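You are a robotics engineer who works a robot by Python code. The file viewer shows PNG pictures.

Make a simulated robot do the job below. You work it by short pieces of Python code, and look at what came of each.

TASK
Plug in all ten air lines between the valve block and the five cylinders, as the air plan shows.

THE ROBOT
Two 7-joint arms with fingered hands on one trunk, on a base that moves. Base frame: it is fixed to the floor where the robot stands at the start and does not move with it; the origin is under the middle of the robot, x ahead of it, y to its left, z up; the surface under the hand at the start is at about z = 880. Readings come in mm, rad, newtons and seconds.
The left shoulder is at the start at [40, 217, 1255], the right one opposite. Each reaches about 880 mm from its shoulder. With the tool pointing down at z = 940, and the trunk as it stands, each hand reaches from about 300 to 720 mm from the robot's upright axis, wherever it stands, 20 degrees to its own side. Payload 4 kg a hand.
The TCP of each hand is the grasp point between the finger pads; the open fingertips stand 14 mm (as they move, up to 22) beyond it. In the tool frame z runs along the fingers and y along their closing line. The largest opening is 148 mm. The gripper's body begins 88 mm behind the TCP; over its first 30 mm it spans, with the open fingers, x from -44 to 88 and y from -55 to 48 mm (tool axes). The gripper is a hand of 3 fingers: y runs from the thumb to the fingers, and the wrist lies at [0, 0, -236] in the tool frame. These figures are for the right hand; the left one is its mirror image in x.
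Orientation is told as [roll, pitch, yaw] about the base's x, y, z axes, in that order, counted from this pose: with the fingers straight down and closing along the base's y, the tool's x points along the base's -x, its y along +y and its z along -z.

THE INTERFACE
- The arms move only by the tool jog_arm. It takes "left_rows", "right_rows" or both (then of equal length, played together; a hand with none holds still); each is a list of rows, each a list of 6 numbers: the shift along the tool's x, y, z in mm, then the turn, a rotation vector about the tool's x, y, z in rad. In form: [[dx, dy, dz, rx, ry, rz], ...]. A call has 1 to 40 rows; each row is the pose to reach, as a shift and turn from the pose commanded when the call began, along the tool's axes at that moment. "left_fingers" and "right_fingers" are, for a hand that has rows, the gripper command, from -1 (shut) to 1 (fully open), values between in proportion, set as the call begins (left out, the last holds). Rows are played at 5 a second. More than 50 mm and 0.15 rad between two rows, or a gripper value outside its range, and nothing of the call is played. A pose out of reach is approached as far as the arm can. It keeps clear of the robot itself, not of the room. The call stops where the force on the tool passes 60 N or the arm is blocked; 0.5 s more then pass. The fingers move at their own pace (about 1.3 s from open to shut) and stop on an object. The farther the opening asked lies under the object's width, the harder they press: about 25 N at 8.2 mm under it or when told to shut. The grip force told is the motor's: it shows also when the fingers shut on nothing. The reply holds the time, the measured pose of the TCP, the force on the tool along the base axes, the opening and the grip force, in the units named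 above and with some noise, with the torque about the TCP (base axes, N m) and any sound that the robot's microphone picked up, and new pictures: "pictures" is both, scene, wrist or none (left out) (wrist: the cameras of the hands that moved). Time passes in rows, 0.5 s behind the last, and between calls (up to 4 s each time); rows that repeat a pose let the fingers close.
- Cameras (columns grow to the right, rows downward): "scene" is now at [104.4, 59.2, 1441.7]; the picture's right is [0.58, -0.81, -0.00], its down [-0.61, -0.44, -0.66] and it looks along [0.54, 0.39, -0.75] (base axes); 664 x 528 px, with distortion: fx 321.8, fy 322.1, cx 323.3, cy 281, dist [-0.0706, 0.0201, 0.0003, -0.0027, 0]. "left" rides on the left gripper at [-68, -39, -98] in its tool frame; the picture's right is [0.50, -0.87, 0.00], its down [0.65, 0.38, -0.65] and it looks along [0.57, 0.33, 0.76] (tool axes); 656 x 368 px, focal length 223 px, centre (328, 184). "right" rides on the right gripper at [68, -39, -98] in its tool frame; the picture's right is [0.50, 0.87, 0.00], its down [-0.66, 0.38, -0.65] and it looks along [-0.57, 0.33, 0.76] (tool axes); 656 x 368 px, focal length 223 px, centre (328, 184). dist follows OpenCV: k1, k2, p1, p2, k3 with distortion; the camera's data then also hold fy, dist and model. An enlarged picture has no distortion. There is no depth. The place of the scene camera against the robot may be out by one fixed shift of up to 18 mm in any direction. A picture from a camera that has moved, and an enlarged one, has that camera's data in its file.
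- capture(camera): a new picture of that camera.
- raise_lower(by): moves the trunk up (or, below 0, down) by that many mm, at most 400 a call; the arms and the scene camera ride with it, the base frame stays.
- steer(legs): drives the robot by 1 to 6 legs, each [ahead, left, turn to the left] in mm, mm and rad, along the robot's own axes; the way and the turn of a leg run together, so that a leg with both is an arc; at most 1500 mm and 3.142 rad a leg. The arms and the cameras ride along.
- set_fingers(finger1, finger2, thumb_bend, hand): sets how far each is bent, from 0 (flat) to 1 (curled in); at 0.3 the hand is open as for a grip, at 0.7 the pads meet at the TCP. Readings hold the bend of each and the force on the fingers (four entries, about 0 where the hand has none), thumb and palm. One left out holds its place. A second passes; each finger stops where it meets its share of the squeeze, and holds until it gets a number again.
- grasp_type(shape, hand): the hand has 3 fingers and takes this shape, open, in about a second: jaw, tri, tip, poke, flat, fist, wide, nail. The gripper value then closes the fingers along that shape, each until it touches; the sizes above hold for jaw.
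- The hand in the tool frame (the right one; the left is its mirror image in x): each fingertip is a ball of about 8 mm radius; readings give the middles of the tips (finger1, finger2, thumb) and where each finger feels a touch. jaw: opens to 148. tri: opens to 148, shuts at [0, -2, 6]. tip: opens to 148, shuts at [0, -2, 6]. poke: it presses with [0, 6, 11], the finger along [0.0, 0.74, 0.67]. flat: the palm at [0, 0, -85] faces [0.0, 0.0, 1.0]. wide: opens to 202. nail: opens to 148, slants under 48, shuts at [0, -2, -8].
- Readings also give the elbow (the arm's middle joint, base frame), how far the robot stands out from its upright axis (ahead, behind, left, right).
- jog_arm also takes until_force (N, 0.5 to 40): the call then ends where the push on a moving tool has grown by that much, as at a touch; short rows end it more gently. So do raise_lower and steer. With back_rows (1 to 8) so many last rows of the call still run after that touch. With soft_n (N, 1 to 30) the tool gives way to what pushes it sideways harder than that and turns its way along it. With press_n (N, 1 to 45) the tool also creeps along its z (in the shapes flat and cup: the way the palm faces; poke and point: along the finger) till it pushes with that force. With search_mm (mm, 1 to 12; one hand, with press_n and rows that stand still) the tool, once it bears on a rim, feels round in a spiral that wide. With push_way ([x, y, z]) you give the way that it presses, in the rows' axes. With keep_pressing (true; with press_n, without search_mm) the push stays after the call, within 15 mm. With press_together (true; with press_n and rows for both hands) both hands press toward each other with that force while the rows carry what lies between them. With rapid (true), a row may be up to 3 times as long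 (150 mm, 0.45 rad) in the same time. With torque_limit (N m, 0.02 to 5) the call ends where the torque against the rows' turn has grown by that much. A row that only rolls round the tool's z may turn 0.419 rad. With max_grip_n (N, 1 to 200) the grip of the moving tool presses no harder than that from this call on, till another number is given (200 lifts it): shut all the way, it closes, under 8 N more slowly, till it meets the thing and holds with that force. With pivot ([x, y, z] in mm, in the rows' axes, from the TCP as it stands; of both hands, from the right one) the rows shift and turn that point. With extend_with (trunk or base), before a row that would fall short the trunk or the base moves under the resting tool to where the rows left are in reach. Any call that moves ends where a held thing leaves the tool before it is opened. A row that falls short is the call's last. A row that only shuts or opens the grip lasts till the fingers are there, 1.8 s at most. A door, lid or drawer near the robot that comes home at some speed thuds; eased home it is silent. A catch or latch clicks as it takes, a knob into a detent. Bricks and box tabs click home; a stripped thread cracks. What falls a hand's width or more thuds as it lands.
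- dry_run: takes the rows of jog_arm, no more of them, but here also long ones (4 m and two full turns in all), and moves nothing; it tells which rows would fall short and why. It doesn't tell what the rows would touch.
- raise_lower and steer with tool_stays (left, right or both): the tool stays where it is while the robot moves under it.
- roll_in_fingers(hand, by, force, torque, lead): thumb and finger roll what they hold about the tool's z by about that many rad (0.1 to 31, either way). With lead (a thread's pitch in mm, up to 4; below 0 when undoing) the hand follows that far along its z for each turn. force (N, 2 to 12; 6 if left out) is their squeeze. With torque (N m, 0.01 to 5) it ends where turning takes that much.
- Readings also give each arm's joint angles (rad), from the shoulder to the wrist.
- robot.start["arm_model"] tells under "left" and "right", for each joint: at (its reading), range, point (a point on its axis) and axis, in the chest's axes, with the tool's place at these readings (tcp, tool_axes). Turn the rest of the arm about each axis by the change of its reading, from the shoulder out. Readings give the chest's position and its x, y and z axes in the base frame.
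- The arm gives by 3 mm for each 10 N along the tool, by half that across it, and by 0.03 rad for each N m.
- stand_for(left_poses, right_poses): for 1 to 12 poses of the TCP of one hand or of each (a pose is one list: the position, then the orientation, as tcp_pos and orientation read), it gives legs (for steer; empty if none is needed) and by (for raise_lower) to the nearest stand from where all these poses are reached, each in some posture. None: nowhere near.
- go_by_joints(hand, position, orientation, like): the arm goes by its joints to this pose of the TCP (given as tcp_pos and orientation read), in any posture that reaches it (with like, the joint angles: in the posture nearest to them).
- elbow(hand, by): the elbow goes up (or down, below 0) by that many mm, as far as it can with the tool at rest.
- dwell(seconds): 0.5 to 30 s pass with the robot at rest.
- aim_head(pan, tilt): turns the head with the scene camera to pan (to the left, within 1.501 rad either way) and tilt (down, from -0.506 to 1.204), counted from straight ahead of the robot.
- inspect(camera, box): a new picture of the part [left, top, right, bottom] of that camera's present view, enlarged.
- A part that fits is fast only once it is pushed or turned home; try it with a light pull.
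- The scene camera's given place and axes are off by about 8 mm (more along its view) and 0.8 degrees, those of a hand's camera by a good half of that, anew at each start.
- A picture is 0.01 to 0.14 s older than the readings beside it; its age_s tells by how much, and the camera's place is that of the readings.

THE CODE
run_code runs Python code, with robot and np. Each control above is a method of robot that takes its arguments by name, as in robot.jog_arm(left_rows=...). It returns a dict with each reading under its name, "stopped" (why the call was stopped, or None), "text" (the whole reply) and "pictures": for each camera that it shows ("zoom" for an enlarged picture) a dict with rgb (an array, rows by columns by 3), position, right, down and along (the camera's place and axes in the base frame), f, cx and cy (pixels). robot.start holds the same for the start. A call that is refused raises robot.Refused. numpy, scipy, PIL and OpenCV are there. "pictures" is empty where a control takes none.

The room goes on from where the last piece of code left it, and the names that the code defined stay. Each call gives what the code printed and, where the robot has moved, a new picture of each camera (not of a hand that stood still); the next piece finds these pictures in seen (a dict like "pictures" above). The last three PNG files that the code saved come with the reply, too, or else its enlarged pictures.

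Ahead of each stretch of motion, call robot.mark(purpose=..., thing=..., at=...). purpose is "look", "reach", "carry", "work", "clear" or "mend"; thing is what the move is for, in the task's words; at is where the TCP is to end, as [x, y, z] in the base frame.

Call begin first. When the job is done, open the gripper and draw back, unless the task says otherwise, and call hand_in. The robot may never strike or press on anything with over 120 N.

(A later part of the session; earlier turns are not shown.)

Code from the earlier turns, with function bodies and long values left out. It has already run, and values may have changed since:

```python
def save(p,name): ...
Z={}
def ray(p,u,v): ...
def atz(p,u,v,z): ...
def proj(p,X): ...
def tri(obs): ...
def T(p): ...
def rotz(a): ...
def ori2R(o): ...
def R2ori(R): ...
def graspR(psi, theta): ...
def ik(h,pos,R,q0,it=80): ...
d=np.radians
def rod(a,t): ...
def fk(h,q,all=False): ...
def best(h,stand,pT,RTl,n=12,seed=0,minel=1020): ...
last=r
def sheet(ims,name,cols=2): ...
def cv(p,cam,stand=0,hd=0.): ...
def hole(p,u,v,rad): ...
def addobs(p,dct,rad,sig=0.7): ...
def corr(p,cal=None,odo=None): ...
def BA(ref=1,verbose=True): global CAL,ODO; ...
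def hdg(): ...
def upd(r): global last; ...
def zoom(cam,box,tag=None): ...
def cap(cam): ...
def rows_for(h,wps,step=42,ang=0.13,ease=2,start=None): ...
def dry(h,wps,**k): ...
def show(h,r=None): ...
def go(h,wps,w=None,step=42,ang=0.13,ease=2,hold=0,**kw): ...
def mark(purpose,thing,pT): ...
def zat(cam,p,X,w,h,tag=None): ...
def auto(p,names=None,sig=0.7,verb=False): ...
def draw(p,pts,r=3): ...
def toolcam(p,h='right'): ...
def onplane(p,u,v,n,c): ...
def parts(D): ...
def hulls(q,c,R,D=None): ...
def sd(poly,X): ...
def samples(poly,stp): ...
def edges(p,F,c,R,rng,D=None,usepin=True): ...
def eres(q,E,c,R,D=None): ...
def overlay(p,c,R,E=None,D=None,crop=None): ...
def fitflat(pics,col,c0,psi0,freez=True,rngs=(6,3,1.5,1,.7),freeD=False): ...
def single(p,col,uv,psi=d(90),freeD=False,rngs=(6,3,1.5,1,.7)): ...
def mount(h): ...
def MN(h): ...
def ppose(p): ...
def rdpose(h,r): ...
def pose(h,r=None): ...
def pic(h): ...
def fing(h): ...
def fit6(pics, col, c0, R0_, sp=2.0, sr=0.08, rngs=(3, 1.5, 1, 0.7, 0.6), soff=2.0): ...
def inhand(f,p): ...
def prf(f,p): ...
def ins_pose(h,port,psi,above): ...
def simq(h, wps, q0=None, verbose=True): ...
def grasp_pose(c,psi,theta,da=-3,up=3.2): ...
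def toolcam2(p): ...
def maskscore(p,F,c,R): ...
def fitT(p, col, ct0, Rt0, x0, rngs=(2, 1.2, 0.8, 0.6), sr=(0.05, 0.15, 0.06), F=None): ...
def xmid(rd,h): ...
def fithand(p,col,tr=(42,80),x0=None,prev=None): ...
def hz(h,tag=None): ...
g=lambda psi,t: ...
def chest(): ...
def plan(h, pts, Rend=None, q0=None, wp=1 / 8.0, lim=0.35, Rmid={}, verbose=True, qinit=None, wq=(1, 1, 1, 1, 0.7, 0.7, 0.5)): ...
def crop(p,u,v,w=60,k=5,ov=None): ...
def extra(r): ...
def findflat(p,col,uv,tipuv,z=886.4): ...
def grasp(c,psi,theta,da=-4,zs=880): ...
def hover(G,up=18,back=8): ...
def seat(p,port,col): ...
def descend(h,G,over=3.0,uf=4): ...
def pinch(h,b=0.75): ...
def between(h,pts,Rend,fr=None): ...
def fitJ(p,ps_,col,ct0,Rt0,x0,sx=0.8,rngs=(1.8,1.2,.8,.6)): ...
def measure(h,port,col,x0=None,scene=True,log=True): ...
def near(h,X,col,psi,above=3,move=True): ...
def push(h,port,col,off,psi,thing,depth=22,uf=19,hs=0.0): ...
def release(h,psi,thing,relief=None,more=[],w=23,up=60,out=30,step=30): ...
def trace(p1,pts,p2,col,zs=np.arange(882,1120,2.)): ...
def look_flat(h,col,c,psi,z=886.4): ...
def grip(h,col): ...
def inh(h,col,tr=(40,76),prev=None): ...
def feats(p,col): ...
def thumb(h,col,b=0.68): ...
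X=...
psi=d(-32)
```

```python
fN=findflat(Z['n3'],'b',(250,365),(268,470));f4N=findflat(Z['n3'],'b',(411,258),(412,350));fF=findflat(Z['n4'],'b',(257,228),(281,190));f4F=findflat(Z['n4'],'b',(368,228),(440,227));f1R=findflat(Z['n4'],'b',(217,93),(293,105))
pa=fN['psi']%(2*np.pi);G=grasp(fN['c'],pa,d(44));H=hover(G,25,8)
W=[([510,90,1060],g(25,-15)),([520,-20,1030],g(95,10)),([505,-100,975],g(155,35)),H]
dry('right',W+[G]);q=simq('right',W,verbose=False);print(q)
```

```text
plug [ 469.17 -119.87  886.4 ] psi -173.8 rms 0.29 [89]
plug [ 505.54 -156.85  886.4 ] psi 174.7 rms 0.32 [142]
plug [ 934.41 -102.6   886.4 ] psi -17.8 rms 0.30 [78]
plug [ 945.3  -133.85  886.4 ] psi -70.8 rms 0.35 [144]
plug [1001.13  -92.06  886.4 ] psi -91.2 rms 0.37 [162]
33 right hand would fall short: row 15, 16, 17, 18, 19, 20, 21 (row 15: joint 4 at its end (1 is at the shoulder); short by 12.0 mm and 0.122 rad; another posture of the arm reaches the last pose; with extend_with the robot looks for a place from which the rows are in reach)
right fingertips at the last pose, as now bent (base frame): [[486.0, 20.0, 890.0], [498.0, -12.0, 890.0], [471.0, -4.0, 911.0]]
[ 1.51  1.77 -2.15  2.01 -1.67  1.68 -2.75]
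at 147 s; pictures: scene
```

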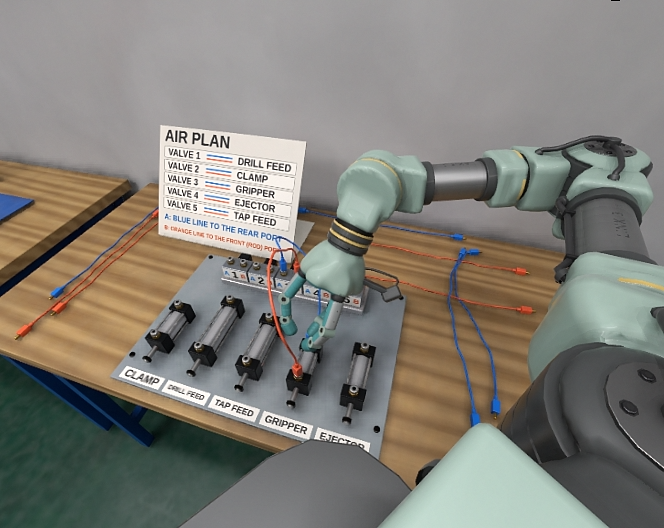

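```python
W=[([560,100,1065],g(20,-15)),([610,-10,1030],g(95,8)),([545,-95,975],g(155,35)),H]
rr=dry('right',W+[G])
if 'every row' in rr['text']:
    mark('reach','blue air line',G[0]);r=go('right',W,w=28,ang=0.14)
    f=look_flat('right','b',fN['c'],pa)
```

```text
33 every row is in reach
right fingertips at the last pose, as now bent (base frame): [[486.0, 20.0, 890.0], [498.0, -12.0, 890.0], [471.0, -4.0, 911.0]]
stop None t 153.6 p [ 479.09 -119.61  926.83] z [-0.69 -0.08 -0.72] F [ 0.    0.41 -0.3 ] w 28.7 0.1 q [ 1.6   1.8  -2.2   2.02 -1.72  1.75 -2.76] el [ 537. -318. 1244.] ch 1264.3 {}
plug [ 468.21 -120.18  886.4 ] psi 185.1 rms 0.21 [91] moved [-0.96 -0.32]
at 154 s; pictures: scene, right, a.png
```

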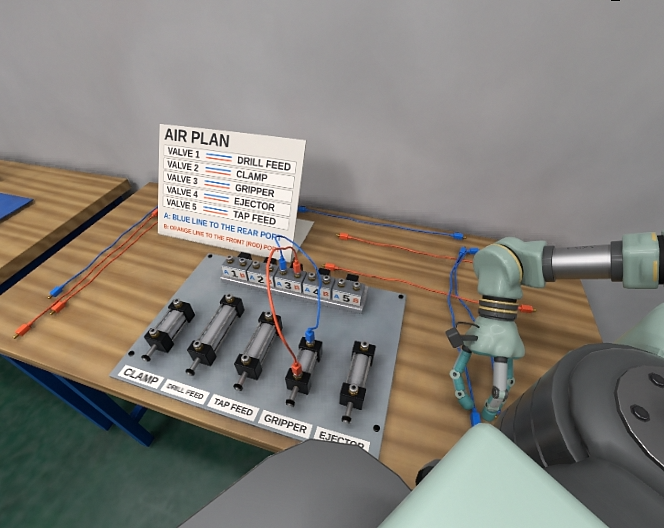

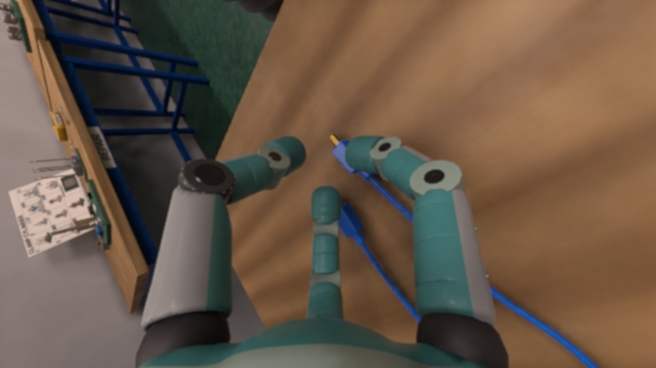

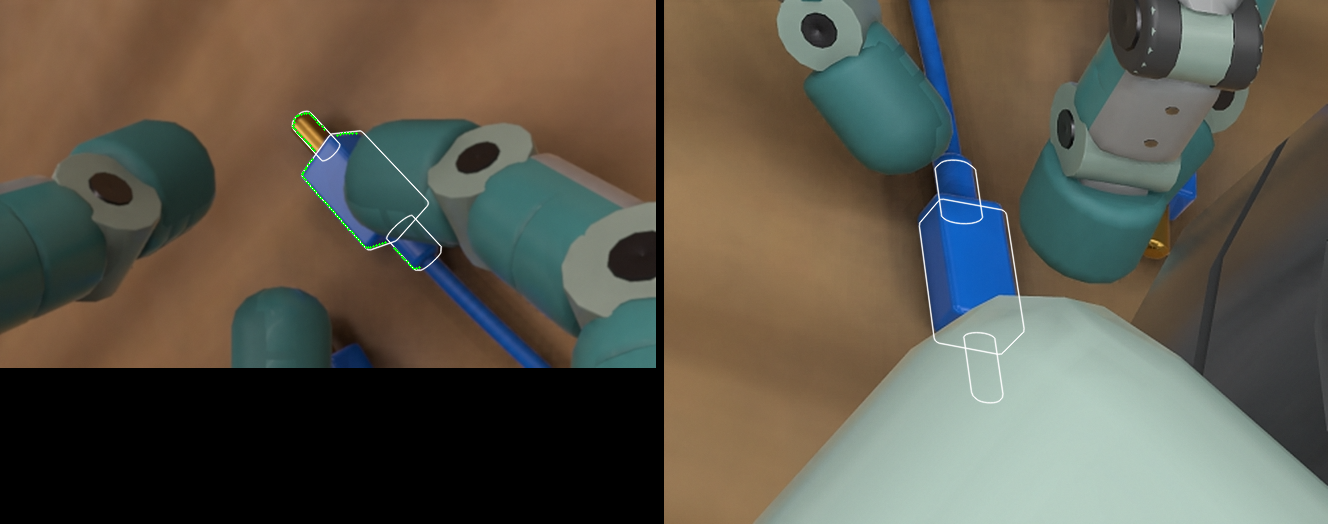

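```python
G=grasp(f['c'],f['psi'],d(44),da=-5)
r=descend('right',G)
if pose('right')[0][2]-G[0][2]<1.6:
    r=pinch('right',0.9);f=inh('right','b',tr=(32,70))
```

```text
stop stopped in row 6 (right hand): the force on the tool changed by as much as was asked; the commanded pose now lies on the row's line, as far along as the tool got t 155.3 p [ 474.05 -120.11  907.85] z [-0.69 -0.07 -0.72] F [-0.68 -0.24  2.8 ] w 28.4 0.1 q [ 1.45  1.75 -2.17  2.   -1.64  1.59 -2.73] el [ 551. -308. 1252.] ch 1264.3 {}
tips [[19.2, 11.3, 6.2], [-18.6, 9.7, 6.9], [-0.3, -21.5, 6.6]] bend [0.63, 0.63, 0.62] ff [0.1, 2.1, 0.0, 0.0, 0.1, 0.0] touch [None, [-33.3, 23.1, -1.9], None]
off [ 2.08 -0.26  6.84]
at 155 s; pictures: scene, right
```

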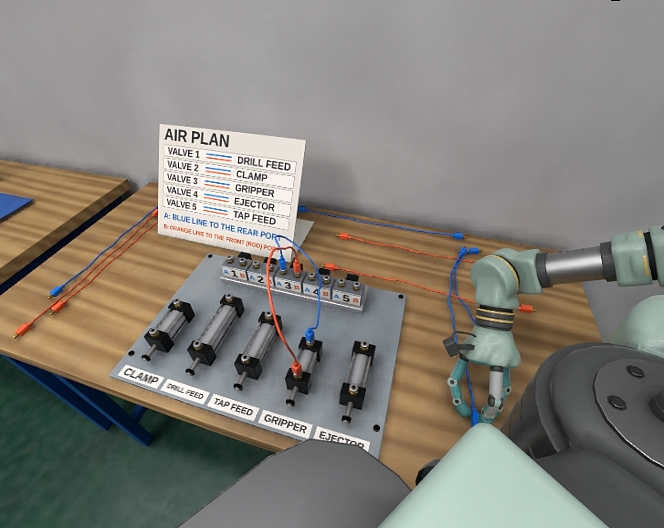

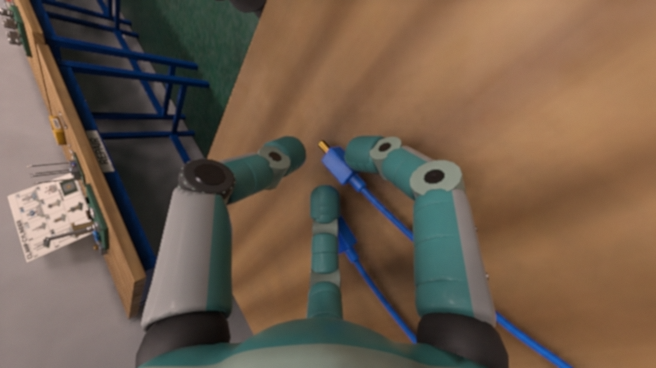

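```python
G=grasp(f['c']+[0,4,0],f['psi']-d(9),d(43),da=-4.5);P,R=pose('right')
mark('mend','blue air line',G[0])
r=go('right',[(P+[0,1,2],R),(G[0]+[0,0,7.5],G[1])],step=5,ang=0.07,ease=0)
r=descend('right',G)
if pose('right')[0][2]-G[0][2]<1.6:
    r=pinch('right',0.9);f=inh('right','b',tr=(32,70))
```

```text
stop None t 156.3 p [ 470.7  -116.11  908.59] z [-0.68  0.05 -0.73] F [0.15 0.17 0.6 ] w 28.6 0.1 q [ 1.47  1.82 -2.17  2.01 -1.57  1.51 -2.63] el [ 536. -326. 1256.] ch 1263.8 {}
stop stopped in row 3 (right hand): the force on the tool changed by as much as was asked; the commanded pose now lies on the row's line, as far along as the tool got t 157.7 p [ 471.22 -116.1   902.73] z [-0.68  0.05 -0.73] F [-1.05 -0.86  1.5 ] w 28.3 0.0 q [ 1.46  1.81 -2.18  2.01 -1.56  1.48 -2.63] el [ 537. -326. 1255.] ch 1263.8 {}
tips [[19.2, 11.3, 6.2], [-19.4, 11.2, 5.8], [-0.3, -21.5, 6.6]] bend [0.63, 0.62, 0.62] ff [0.0, 2.8, 0.0, 0.0, 0.0, 0.1] touch [None, [-35.9, 28.5, -12.2], None]
off [-0.09  0.29  1.78]
at 158 s; pictures: scene, right
```

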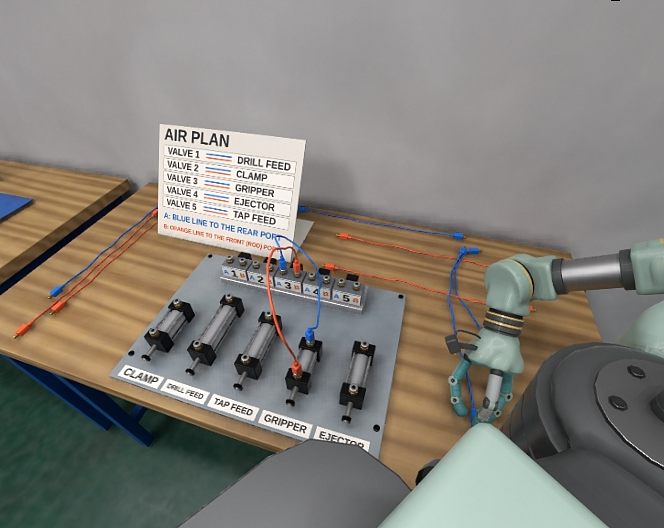

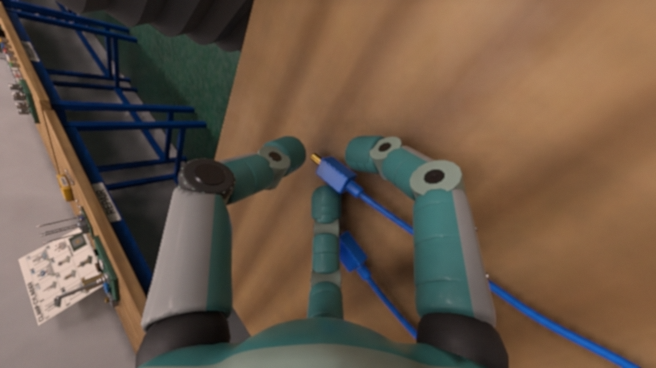

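```python
P,R=pose('right')
r=go('right',[(P+[0,0.5,-4],R)],step=4,ease=0,hold=1);fing('right')
r=pinch('right',0.9);f=inh('right','b',tr=(32,70))
```

```text
stop None t 158.7 p [ 470.78 -115.66  900.26] z [-0.68  0.05 -0.74] F [-1.18  1.03  7.1 ] w 28.4 0.0 q [ 1.46  1.81 -2.19  2.01 -1.55  1.47 -2.62] el [ 534. -320. 1255.] ch 1265.2 {}
tips [[19.2, 11.3, 6.2], [-18.6, 9.3, 4.4], [-0.3, -21.5, 6.6]] bend [0.63, 0.64, 0.62] ff [0.1, 7.2, 0.1, 0.0, 0.0, 0.0] touch [None, [-35.6, 26.2, -11.0], None]
stop None t 159.7 p [ 469.91 -117.14  898.92] z [-0.68  0.05 -0.73] F [ 1.09 -0.59 -0.2 ] w 9.2 9.1 q [ 1.46  1.81 -2.2   2.   -1.55  1.46 -2.64] el [ 538. -320. 1253.] ch 1263.4 {}
tips [[8.5, -0.8, -1.3], [-15.6, 3.8, 3.8], [-0.3, -21.5, 6.6]] bend [0.72, 0.67, 0.62] ff [9.0, 9.0, 0.1, 0.0, 0.1, 0.0] touch [[2.4, 0.9, 3.8], [-10.5, 2.1, 3.5], None]
ct [-3.32  1.33  8.06] theta 41.9 side -10.7 roll -11.4 tip [ -7.7  -15.78  23.41] | pinch a,u [-4.55  5.07] thumb [15.17 14.78] | bias -0.31 rms 0.18 n 76 sdrot [1.91 0.92 0.73]
at 160 s; pictures: scene, right, a.png
```

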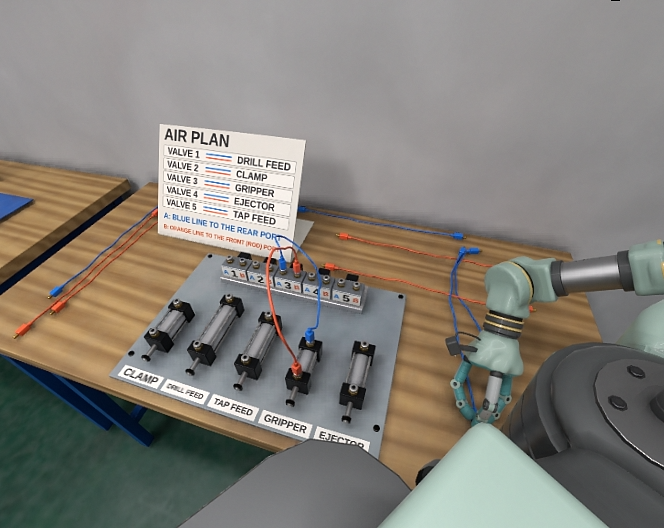

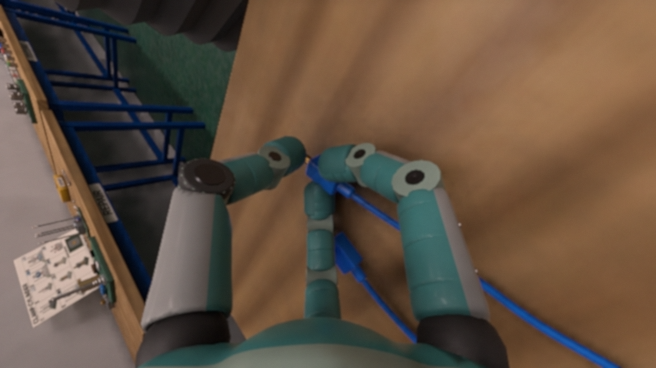

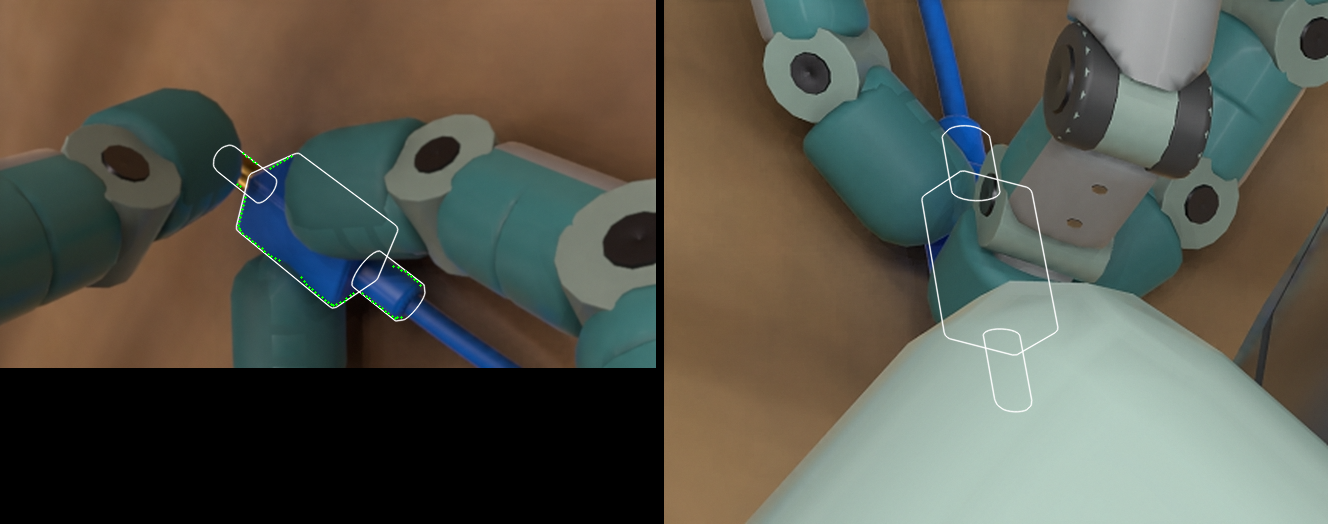

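```python
P,R=pose('right');pa=np.arctan2(f['R'][1,0],f['R'][0,0])%(2*np.pi);print(f['c'],np.degrees(pa))
G=grasp(f['c'],pa-d(3),d(44),da=-5)
mark('mend','blue air line',G[0])
r=go('right',[(G[0]+[0,0,0.5],G[1])],w=26,step=3,ang=0.07,ease=0,hold=2);fing('right');print(pose('right')[0]-G[0])
f=look_flat('right','b',f['c'],pa)
P,R=pose('right');print(R.T@(f['c']-P),(R.T@f['R'])[:,0])
```

```text
[ 465.18 -120.09  892.09] 186.69822404222396
stop None t 161.1 p [ 469.6  -119.27  901.65] z [-0.7  -0.04 -0.72] F [-0.49 -0.29  0.3 ] w 24.8 0.0 q [ 1.43  1.74 -2.17  2.   -1.59  1.53 -2.71] el [ 553. -307. 1253.] ch 1263.4 {}
tips [[8.9, -0.6, -0.4], [-17.1, 3.7, 4.2], [0.1, -21.1, 6.0]] bend [0.72, 0.66, 0.63] ff [1.1, 1.4, 0.0, 0.1, 0.1, 0.0] touch [[2.7, 0.7, 0.3], [-9.4, 1.5, 4.0], None]
[0.66 0.58 0.64]
plug [ 462.82 -128.24  886.41] psi 193.7 rms 0.26 [76] moved [-2.36 -8.15]
[-8.53  5.33 16.05] [-0.17 -0.71  0.69]
at 161 s; pictures: scene, right, a.png
```

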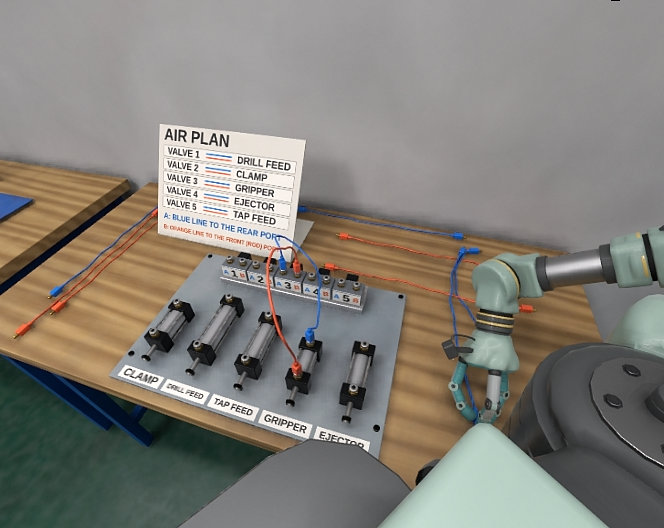

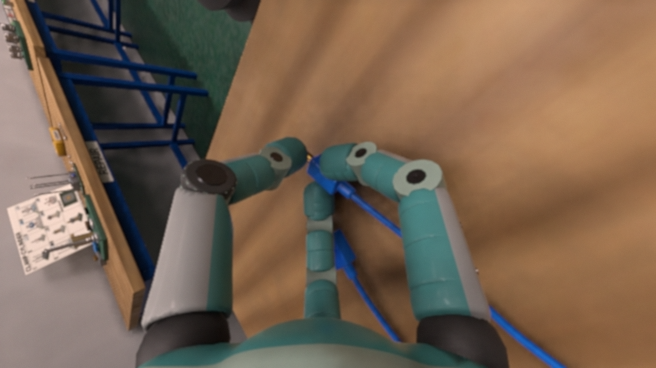

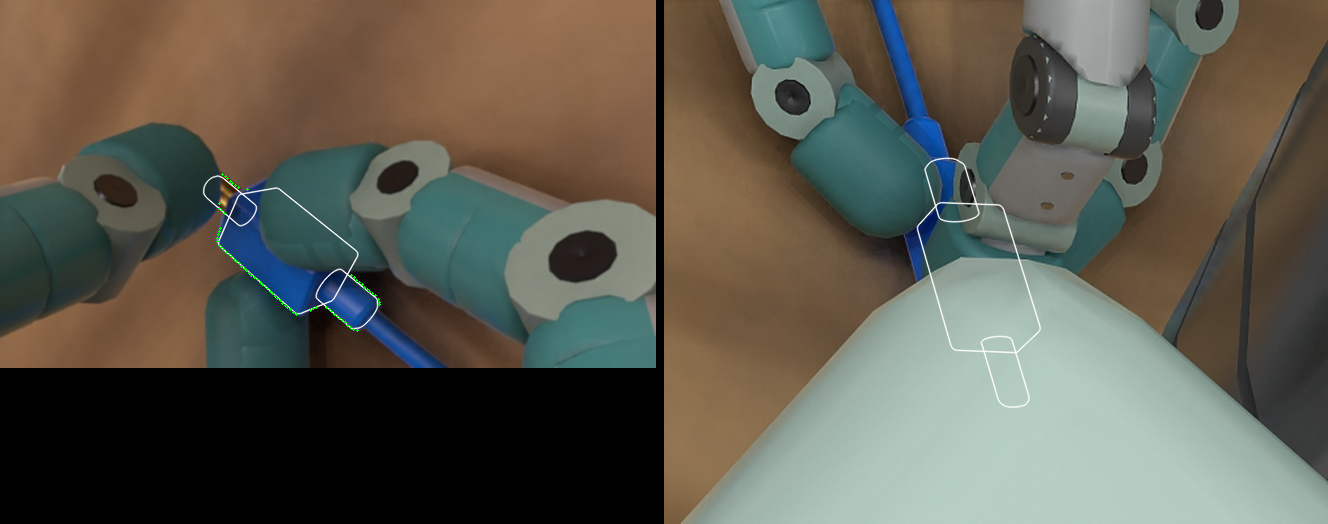

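```python
r=upd(robot.set_fingers(finger1=0.62,finger2=0.62,hand='right'));show('right');fing('right')
f=look_flat('right','b',np.array([465,-122,886]),pa+d(5))
P,R=pose('right');print(R.T@(f['c']-P),(R.T@f['R'])[:,0])
```

```text
stop None t 162.5 p [ 469.37 -119.7   901.94] z [-0.7  -0.04 -0.72] F [-0.34  0.29 -1.  ] w 22.5 0.0 q [ 1.43  1.75 -2.17  2.   -1.6   1.53 -2.71] el [ 554. -304. 1252.] ch 1263.4 {}
tips [[23.4, 7.6, 1.5], [-16.3, 7.6, 5.0], [0.1, -21.1, 6.0]] bend [0.63, 0.66, 0.63] ff [0.0, 0.1, 0.0, 0.0, 0.0, 0.1] touch None
plug [ 463.92 -121.69  886.38] psi 189.3 rms 0.27 [134] moved [-1.08  0.31]
[-1.65  6.85 15.04] [-0.1  -0.71  0.69]
at 163 s; pictures: scene, a.png
```

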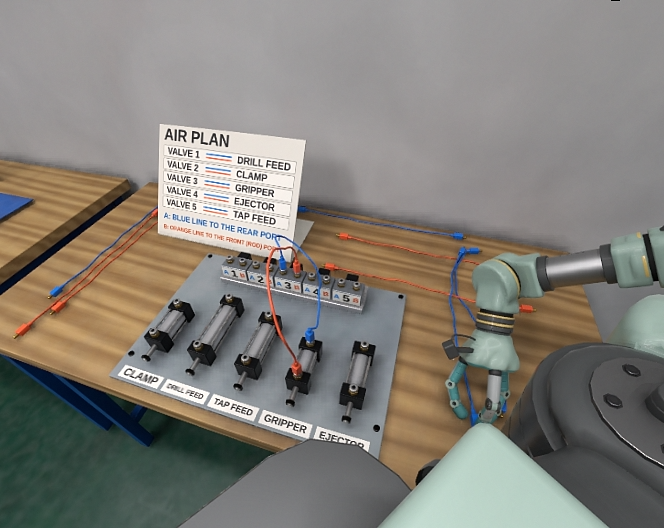

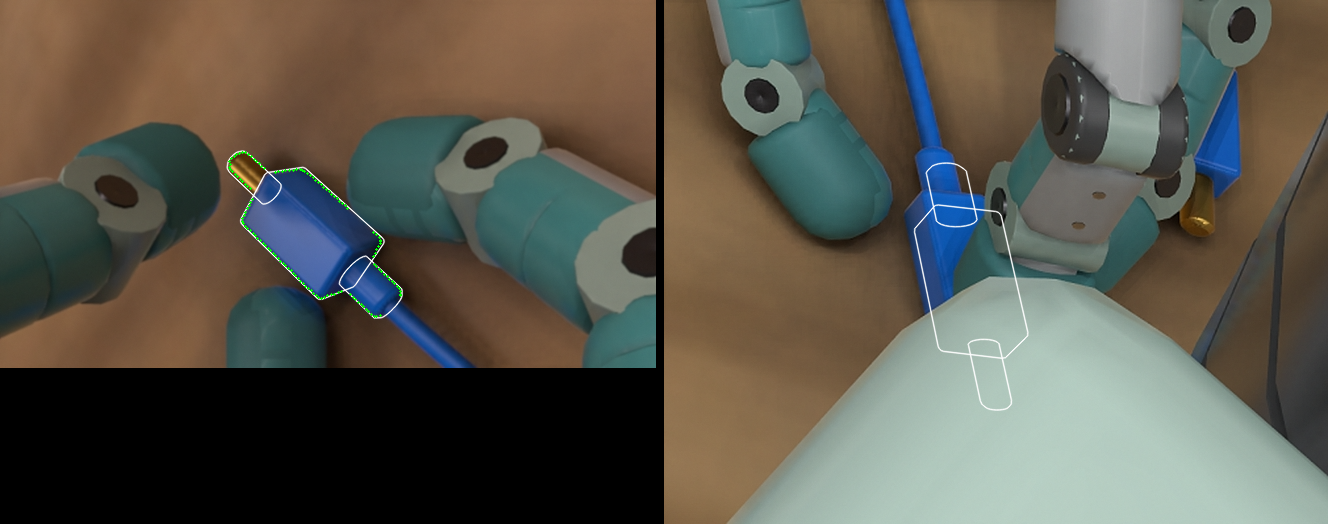

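```python
G=grasp(f['c']+[1,0.5,0],f['psi']-d(4),d(44),da=-4.5)
r=go('right',[(G[0]+[0,0,1.0],G[1])],w=29,step=3,ang=0.07,ease=0,hold=3);fing('right');print(pose('right')[0]-G[0])
f=look_flat('right','b',f['c'],f['psi'])
P,R=pose('right');print(R.T@(f['c']-P),(R.T@f['R'])[:,0],f['R'].T@((np.array(last['right_fingertips'])@R.T+P)-f['c']).T)
```

```text
stop None t 163.8 p [ 468.96 -117.97  900.96] z [-0.69 -0.06 -0.72] F [-0.61 -0.36 -0.9 ] w 29.5 0.0 q [ 1.42  1.74 -2.17  2.   -1.61  1.54 -2.72] el [ 553. -303. 1254.] ch 1263.4 {}
tips [[20.4, 11.1, 6.3], [-20.1, 10.9, 6.0], [-0.2, -22.1, 6.7]] bend [0.62, 0.62, 0.62] ff [0.0, 0.0, 0.0, 0.0, 0.1, 0.0] touch None
[ 0.78  2.92 -0.05]
plug [ 465.09 -119.06  886.38] psi 189.0 rms 0.31 [126] moved [1.17 2.62]
[-0.76  7.32 13.21] [-0.07 -0.72  0.7 ] [[ -8.91  -6.29  16.49]
 [-20.61  19.8   -1.62]
 [  2.35   2.64  25.17]]
at 164 s; pictures: scene, right, a.png
```

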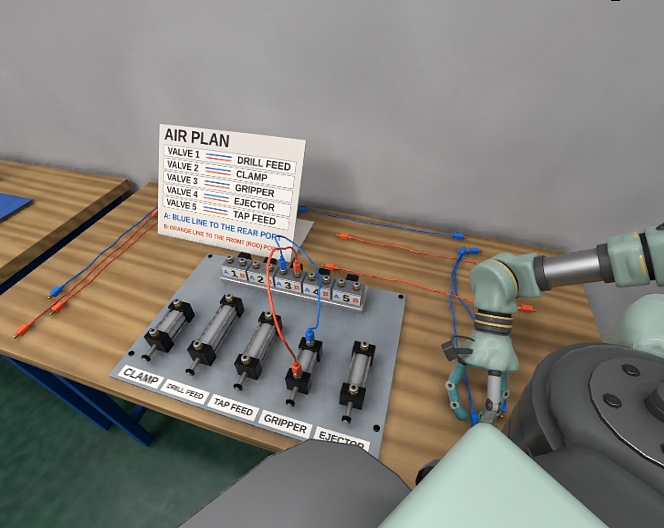

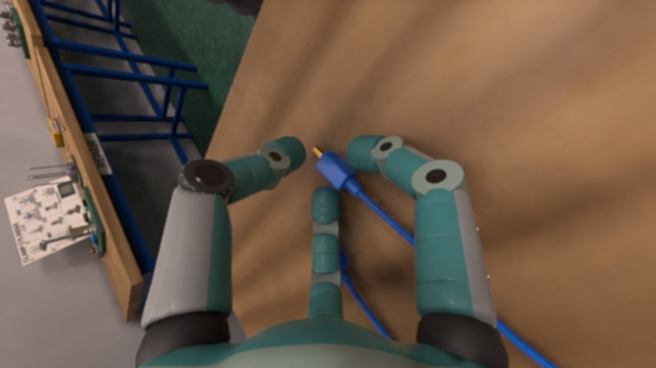

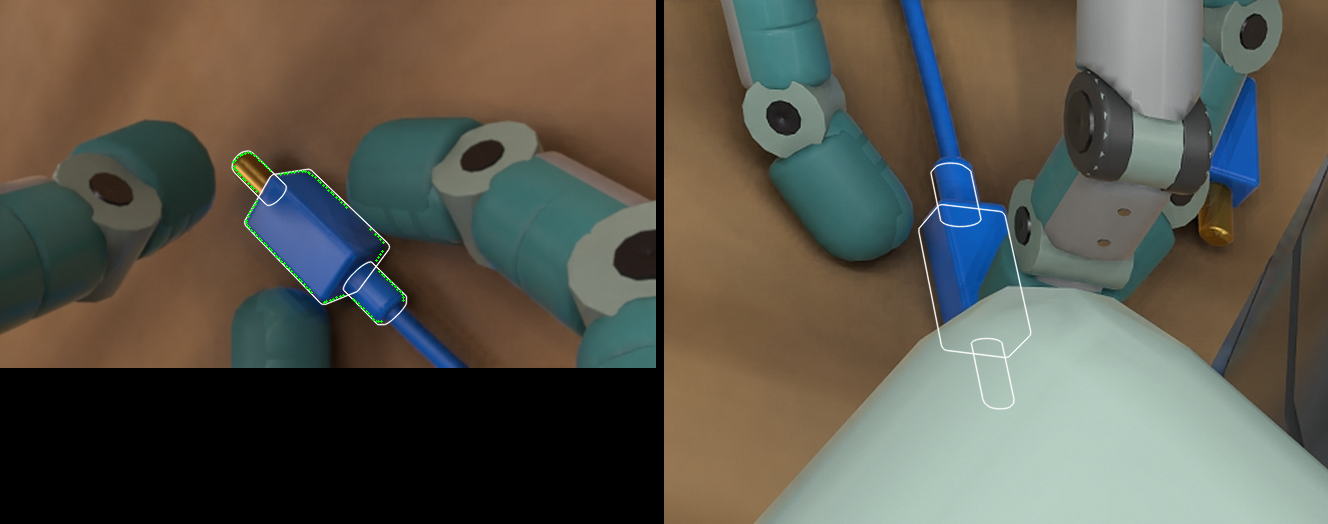

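```python
P,R=pose('right')
r=go('right',[(P+[0,0,-2.5],R)],step=4,ease=0,hold=1);fing('right')
r=pinch('right',0.9);f=inh('right','b',tr=(32,70))
```

```text
stop None t 164.3 p [ 470.5  -119.92  899.04] z [-0.69 -0.06 -0.72] F [1.1  1.06 2.6 ] w 29.6 0.0 q [ 1.42  1.73 -2.17  2.   -1.61  1.53 -2.72] el [ 558. -302. 1252.] ch 1263.5 {}
tips [[18.8, 9.7, 5.6], [-18.4, 9.8, 4.6], [-0.2, -22.1, 6.7]] bend [0.63, 0.63, 0.62] ff [1.0, 1.4, 0.0, 0.0, 0.0, 0.0] touch [[15.8, 13.8, 15.2], [-16.4, 14.5, 14.8], None]
stop None t 165.2 p [ 470.15 -119.92  900.06] z [-0.69 -0.06 -0.72] F [ 0.63  0.04 -1.2 ] w 16.5 2.1 q [ 1.42  1.73 -2.18  2.   -1.6   1.53 -2.72] el [ 558. -302. 1252.] ch 1263.4 {}
tips [[13.0, 5.6, 6.5], [-13.1, 6.2, 5.2], [-0.2, -22.1, 6.7]] bend [0.67, 0.67, 0.62] ff [2.4, 2.5, 0.0, 0.0, 0.0, 0.0] touch [[7.6, 7.6, 6.1], [-6.3, 5.5, 4.6], None]
ct [-0.03  4.26 11.8 ] theta 47.3 side -3.7 roll 1.5 tip [ -1.56 -11.59  28.96] | pinch a,u [-5.48  2.82] thumb [14.12 22.84] | bias -0.21 rms 0.13 n 102 sdrot [1.21 0.59 0.36]
at 165 s; pictures: scene, right, a.png
```

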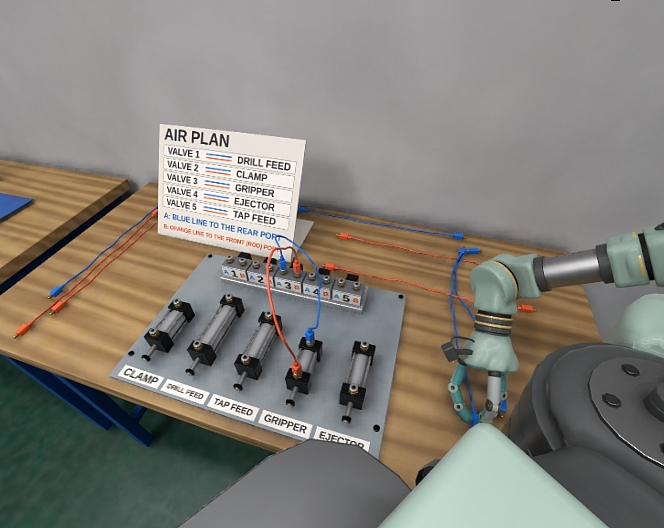

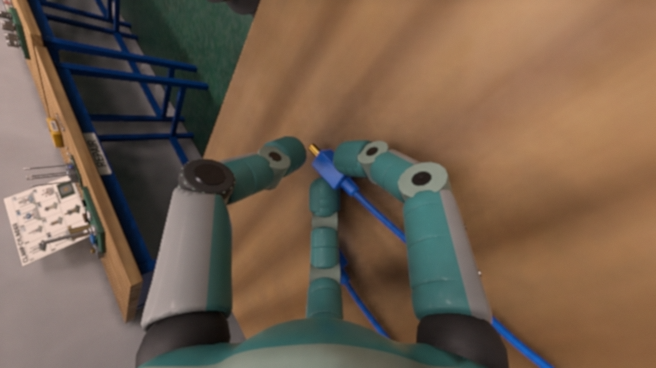

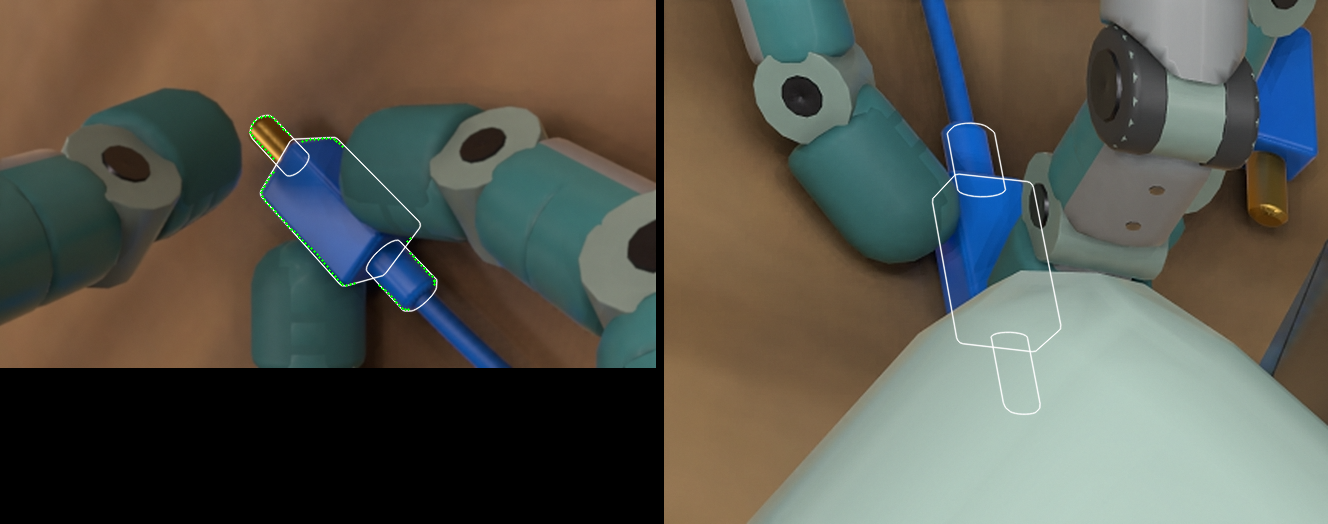

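```python
r=pinch('right',0.9);f=inh('right','b',tr=(32,70))
psi=d(-5);E=ins_pose('right','ejR',psi,18);P,R=pose('right')
W=[(P+[8,2,35],R),([545,-75,985],g(150,28)),([600,0,1030],g(90,0)),([570,75,1025],g(35,-28)),E]
dry('right',W+[ins_pose('right','ejR',psi,-15)]);print(simq('right',W,verbose=False))
```

```text
stop None t 166.1 p [ 470.16 -119.89  900.03] z [-0.69 -0.06 -0.72] F [ 0.07 -0.53  0.3 ] w 12.1 8.6 q [ 1.42  1.73 -2.18  2.   -1.6   1.53 -2.72] el [ 558. -302. 1252.] ch 1263.4 {}
tips [[11.9, 2.5, 3.0], [-11.9, 2.1, 2.7], [-0.2, -22.1, 6.7]] bend [0.69, 0.7, 0.62] ff [9.0, 9.0, 0.0, 0.1, 0.1, 0.0] touch [[7.5, 2.0, 2.7], [-6.2, 1.5, 2.9], None]
ct [-0.04 -0.3   9.71] theta 44.2 side -3.5 roll 1.9 tip [ -1.48 -17.04  25.99] | pinch a,u [-6.63  3.09] thumb [13.51 17.37] | bias -0.24 rms 0.15 n 90 sdrot [1.42 0.73 0.44]
32 every row is in reach
right fingertips at the last pose, as now bent (base frame): [[500.0, 219.0, 959.0], [495.0, 242.0, 957.0], [512.0, 232.0, 939.0]]
[ 1.26  1.29 -1.52  1.71 -1.51  1.87  0.76]
at 166 s; pictures: scene, right, a.png
```

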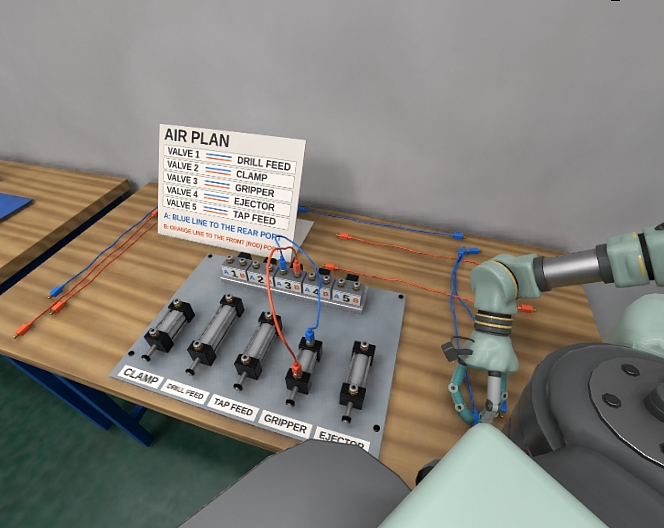

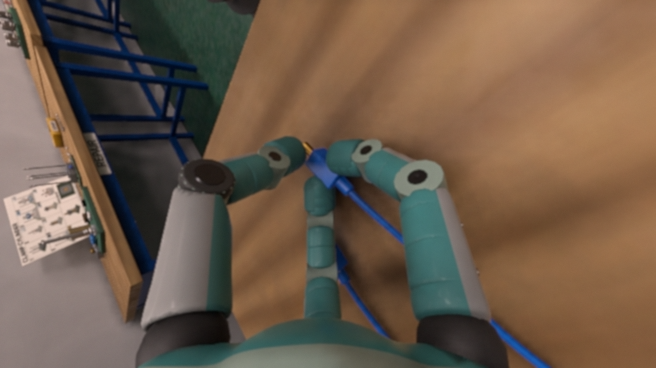

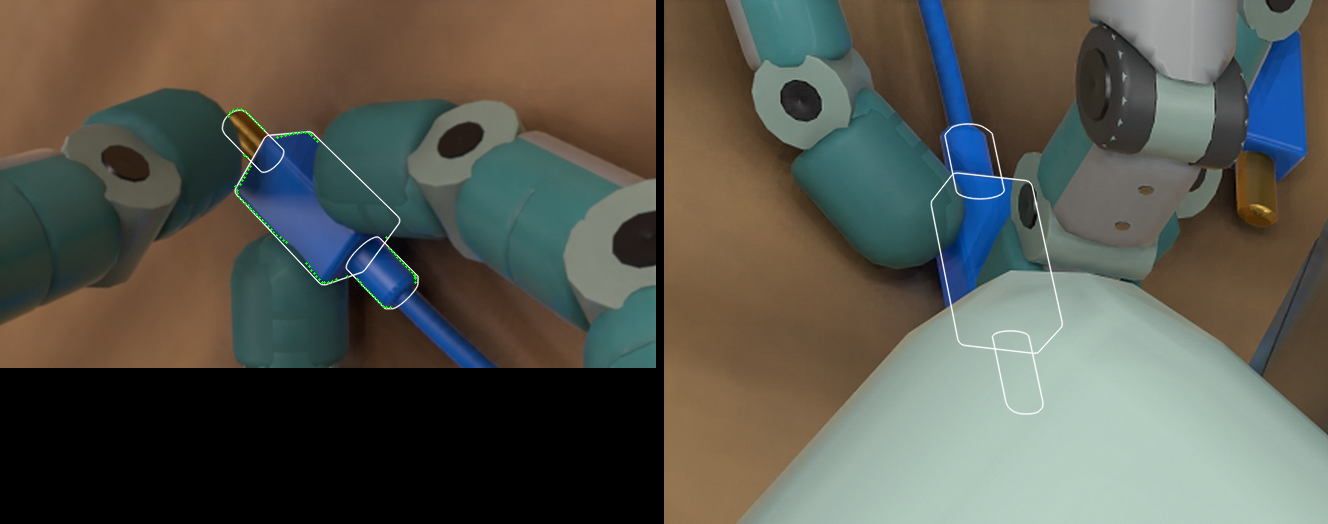

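```python
f=thumb('right','b',0.68)
```

```text
stop None t 167.0 p [ 470.14 -119.9   900.04] z [-0.69 -0.06 -0.72] F [-0.19  0.05 -0.6 ] w 4.0 10.5 q [ 1.42  1.73 -2.18  2.   -1.6   1.53 -2.72] el [ 558. -302. 1252.] ch 1263.4 {}
tips [[11.7, 4.2, 4.6], [-10.9, 3.6, 4.2], [0.1, -10.6, 6.3]] bend [0.69, 0.69, 0.69] ff [9.2, 9.4, 0.0, 0.1, 3.0, 0.1] touch [[7.9, 4.5, 3.1], [-6.1, 3.0, 4.4], [0.3, -4.7, 11.1]]
ct [ 0.13  3.15 10.95] theta 54.0 side -3.2 roll -3.8 tip [ -1.17 -10.57  29.86] | pinch a,u [-5.75  3.23] thumb [ 4.3  13.81] | bias -0.22 rms 0.18 n 56 sdrot [2.19 0.78 0.53]
at 167 s; pictures: scene, right, a.png
```

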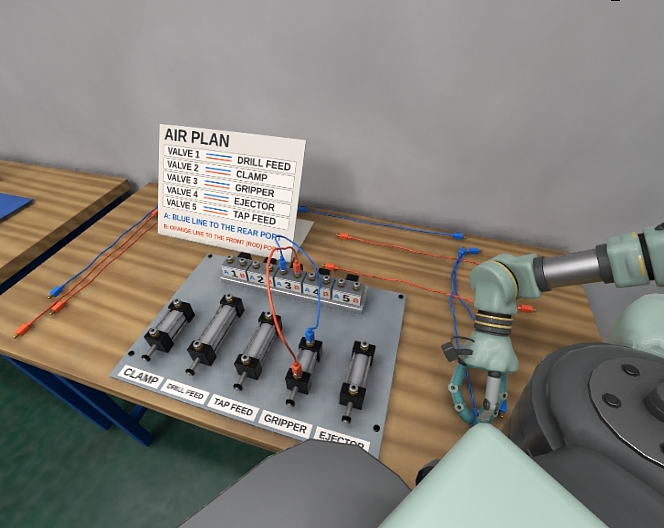

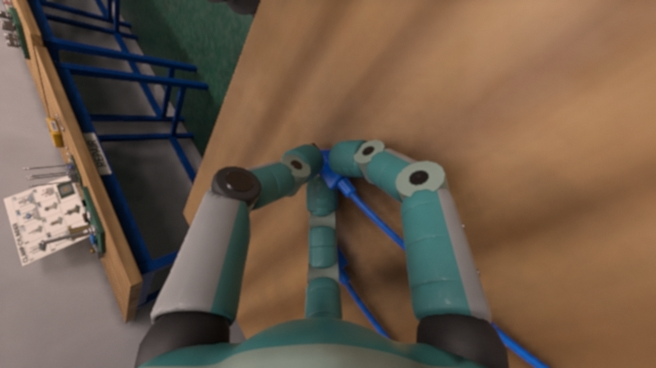

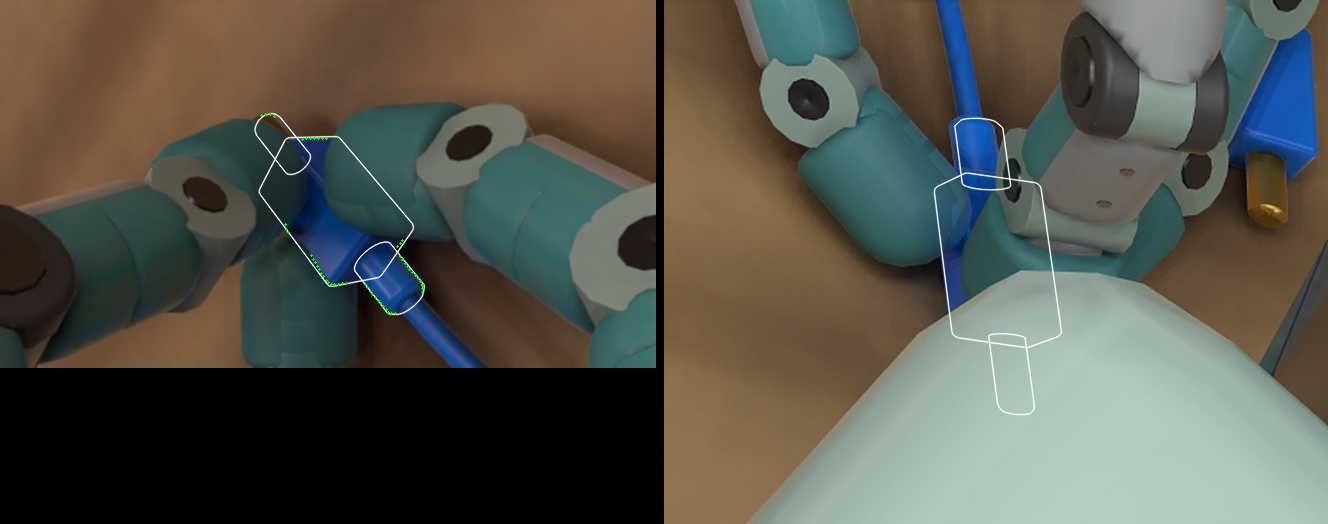

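```python
psi=d(-5);E=ins_pose('right','ejR',psi,18);P,R=pose('right')
W=[(P+[8,2,35],R),([545,-75,985],g(150,28)),([600,0,1030],g(90,0)),([570,75,1025],g(35,-24)),E]
rr=dry('right',W)
if 'every row' in rr['text']:
    mark('carry','blue air line to the ejector cylinder rear port',E[0])
    r=go('right',W,step=38,ang=0.14);fing('right')
    X=measure('right','ejR','b')
```

```text
31 every row is in reach
right fingertips at the last pose, as now bent (base frame): [[498.0, 218.0, 992.0], [496.0, 241.0, 990.0], [507.0, 231.0, 980.0]]
stop None t 173.6 p [545.2   96.02 991.86] z [-0.59  0.05 -0.81] F [ 0.77 -0.61 -0.6 ] w 3.1 10.2 q [ 1.25  1.36 -1.47  1.88 -1.59  1.72  1.01] el [ 625. -187. 1236.] ch 1267.3 {}
tips [[11.7, 4.2, 4.6], [-10.9, 3.6, 4.2], [0.3, -9.2, 6.1]] bend [0.68, 0.69, 0.7] ff [9.4, 9.1, 0.0, 0.0, 2.2, 0.0] touch [[6.8, 3.7, 2.2], [-5.9, 4.1, 4.6], [0.1, -3.9, 10.0]]
ct [ 0.15  4.05 11.36] theta 55.6 side -3.0 roll -4.2 tip [-1.06 -9.14 30.65] | pinch a,u [-5.67  4.05] thumb [ 3.12 13.85] | bias -0.19 rms 0.10 n 30 sdrot [2.28 0.66 0.63]
scene hole [-0.1  -0.11  0.  ] joint ct [-0.36  3.67 11.1 ] tip [ -1.51 -10.69  29.54] n 41 25 rms 0.13
port [0. 0. 0.] tip-port [ 0.49  0.08 17.7 ] axis [ 0.03 -0.01 -1.  ]
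at 174 s; pictures: scene, right, a.png
```

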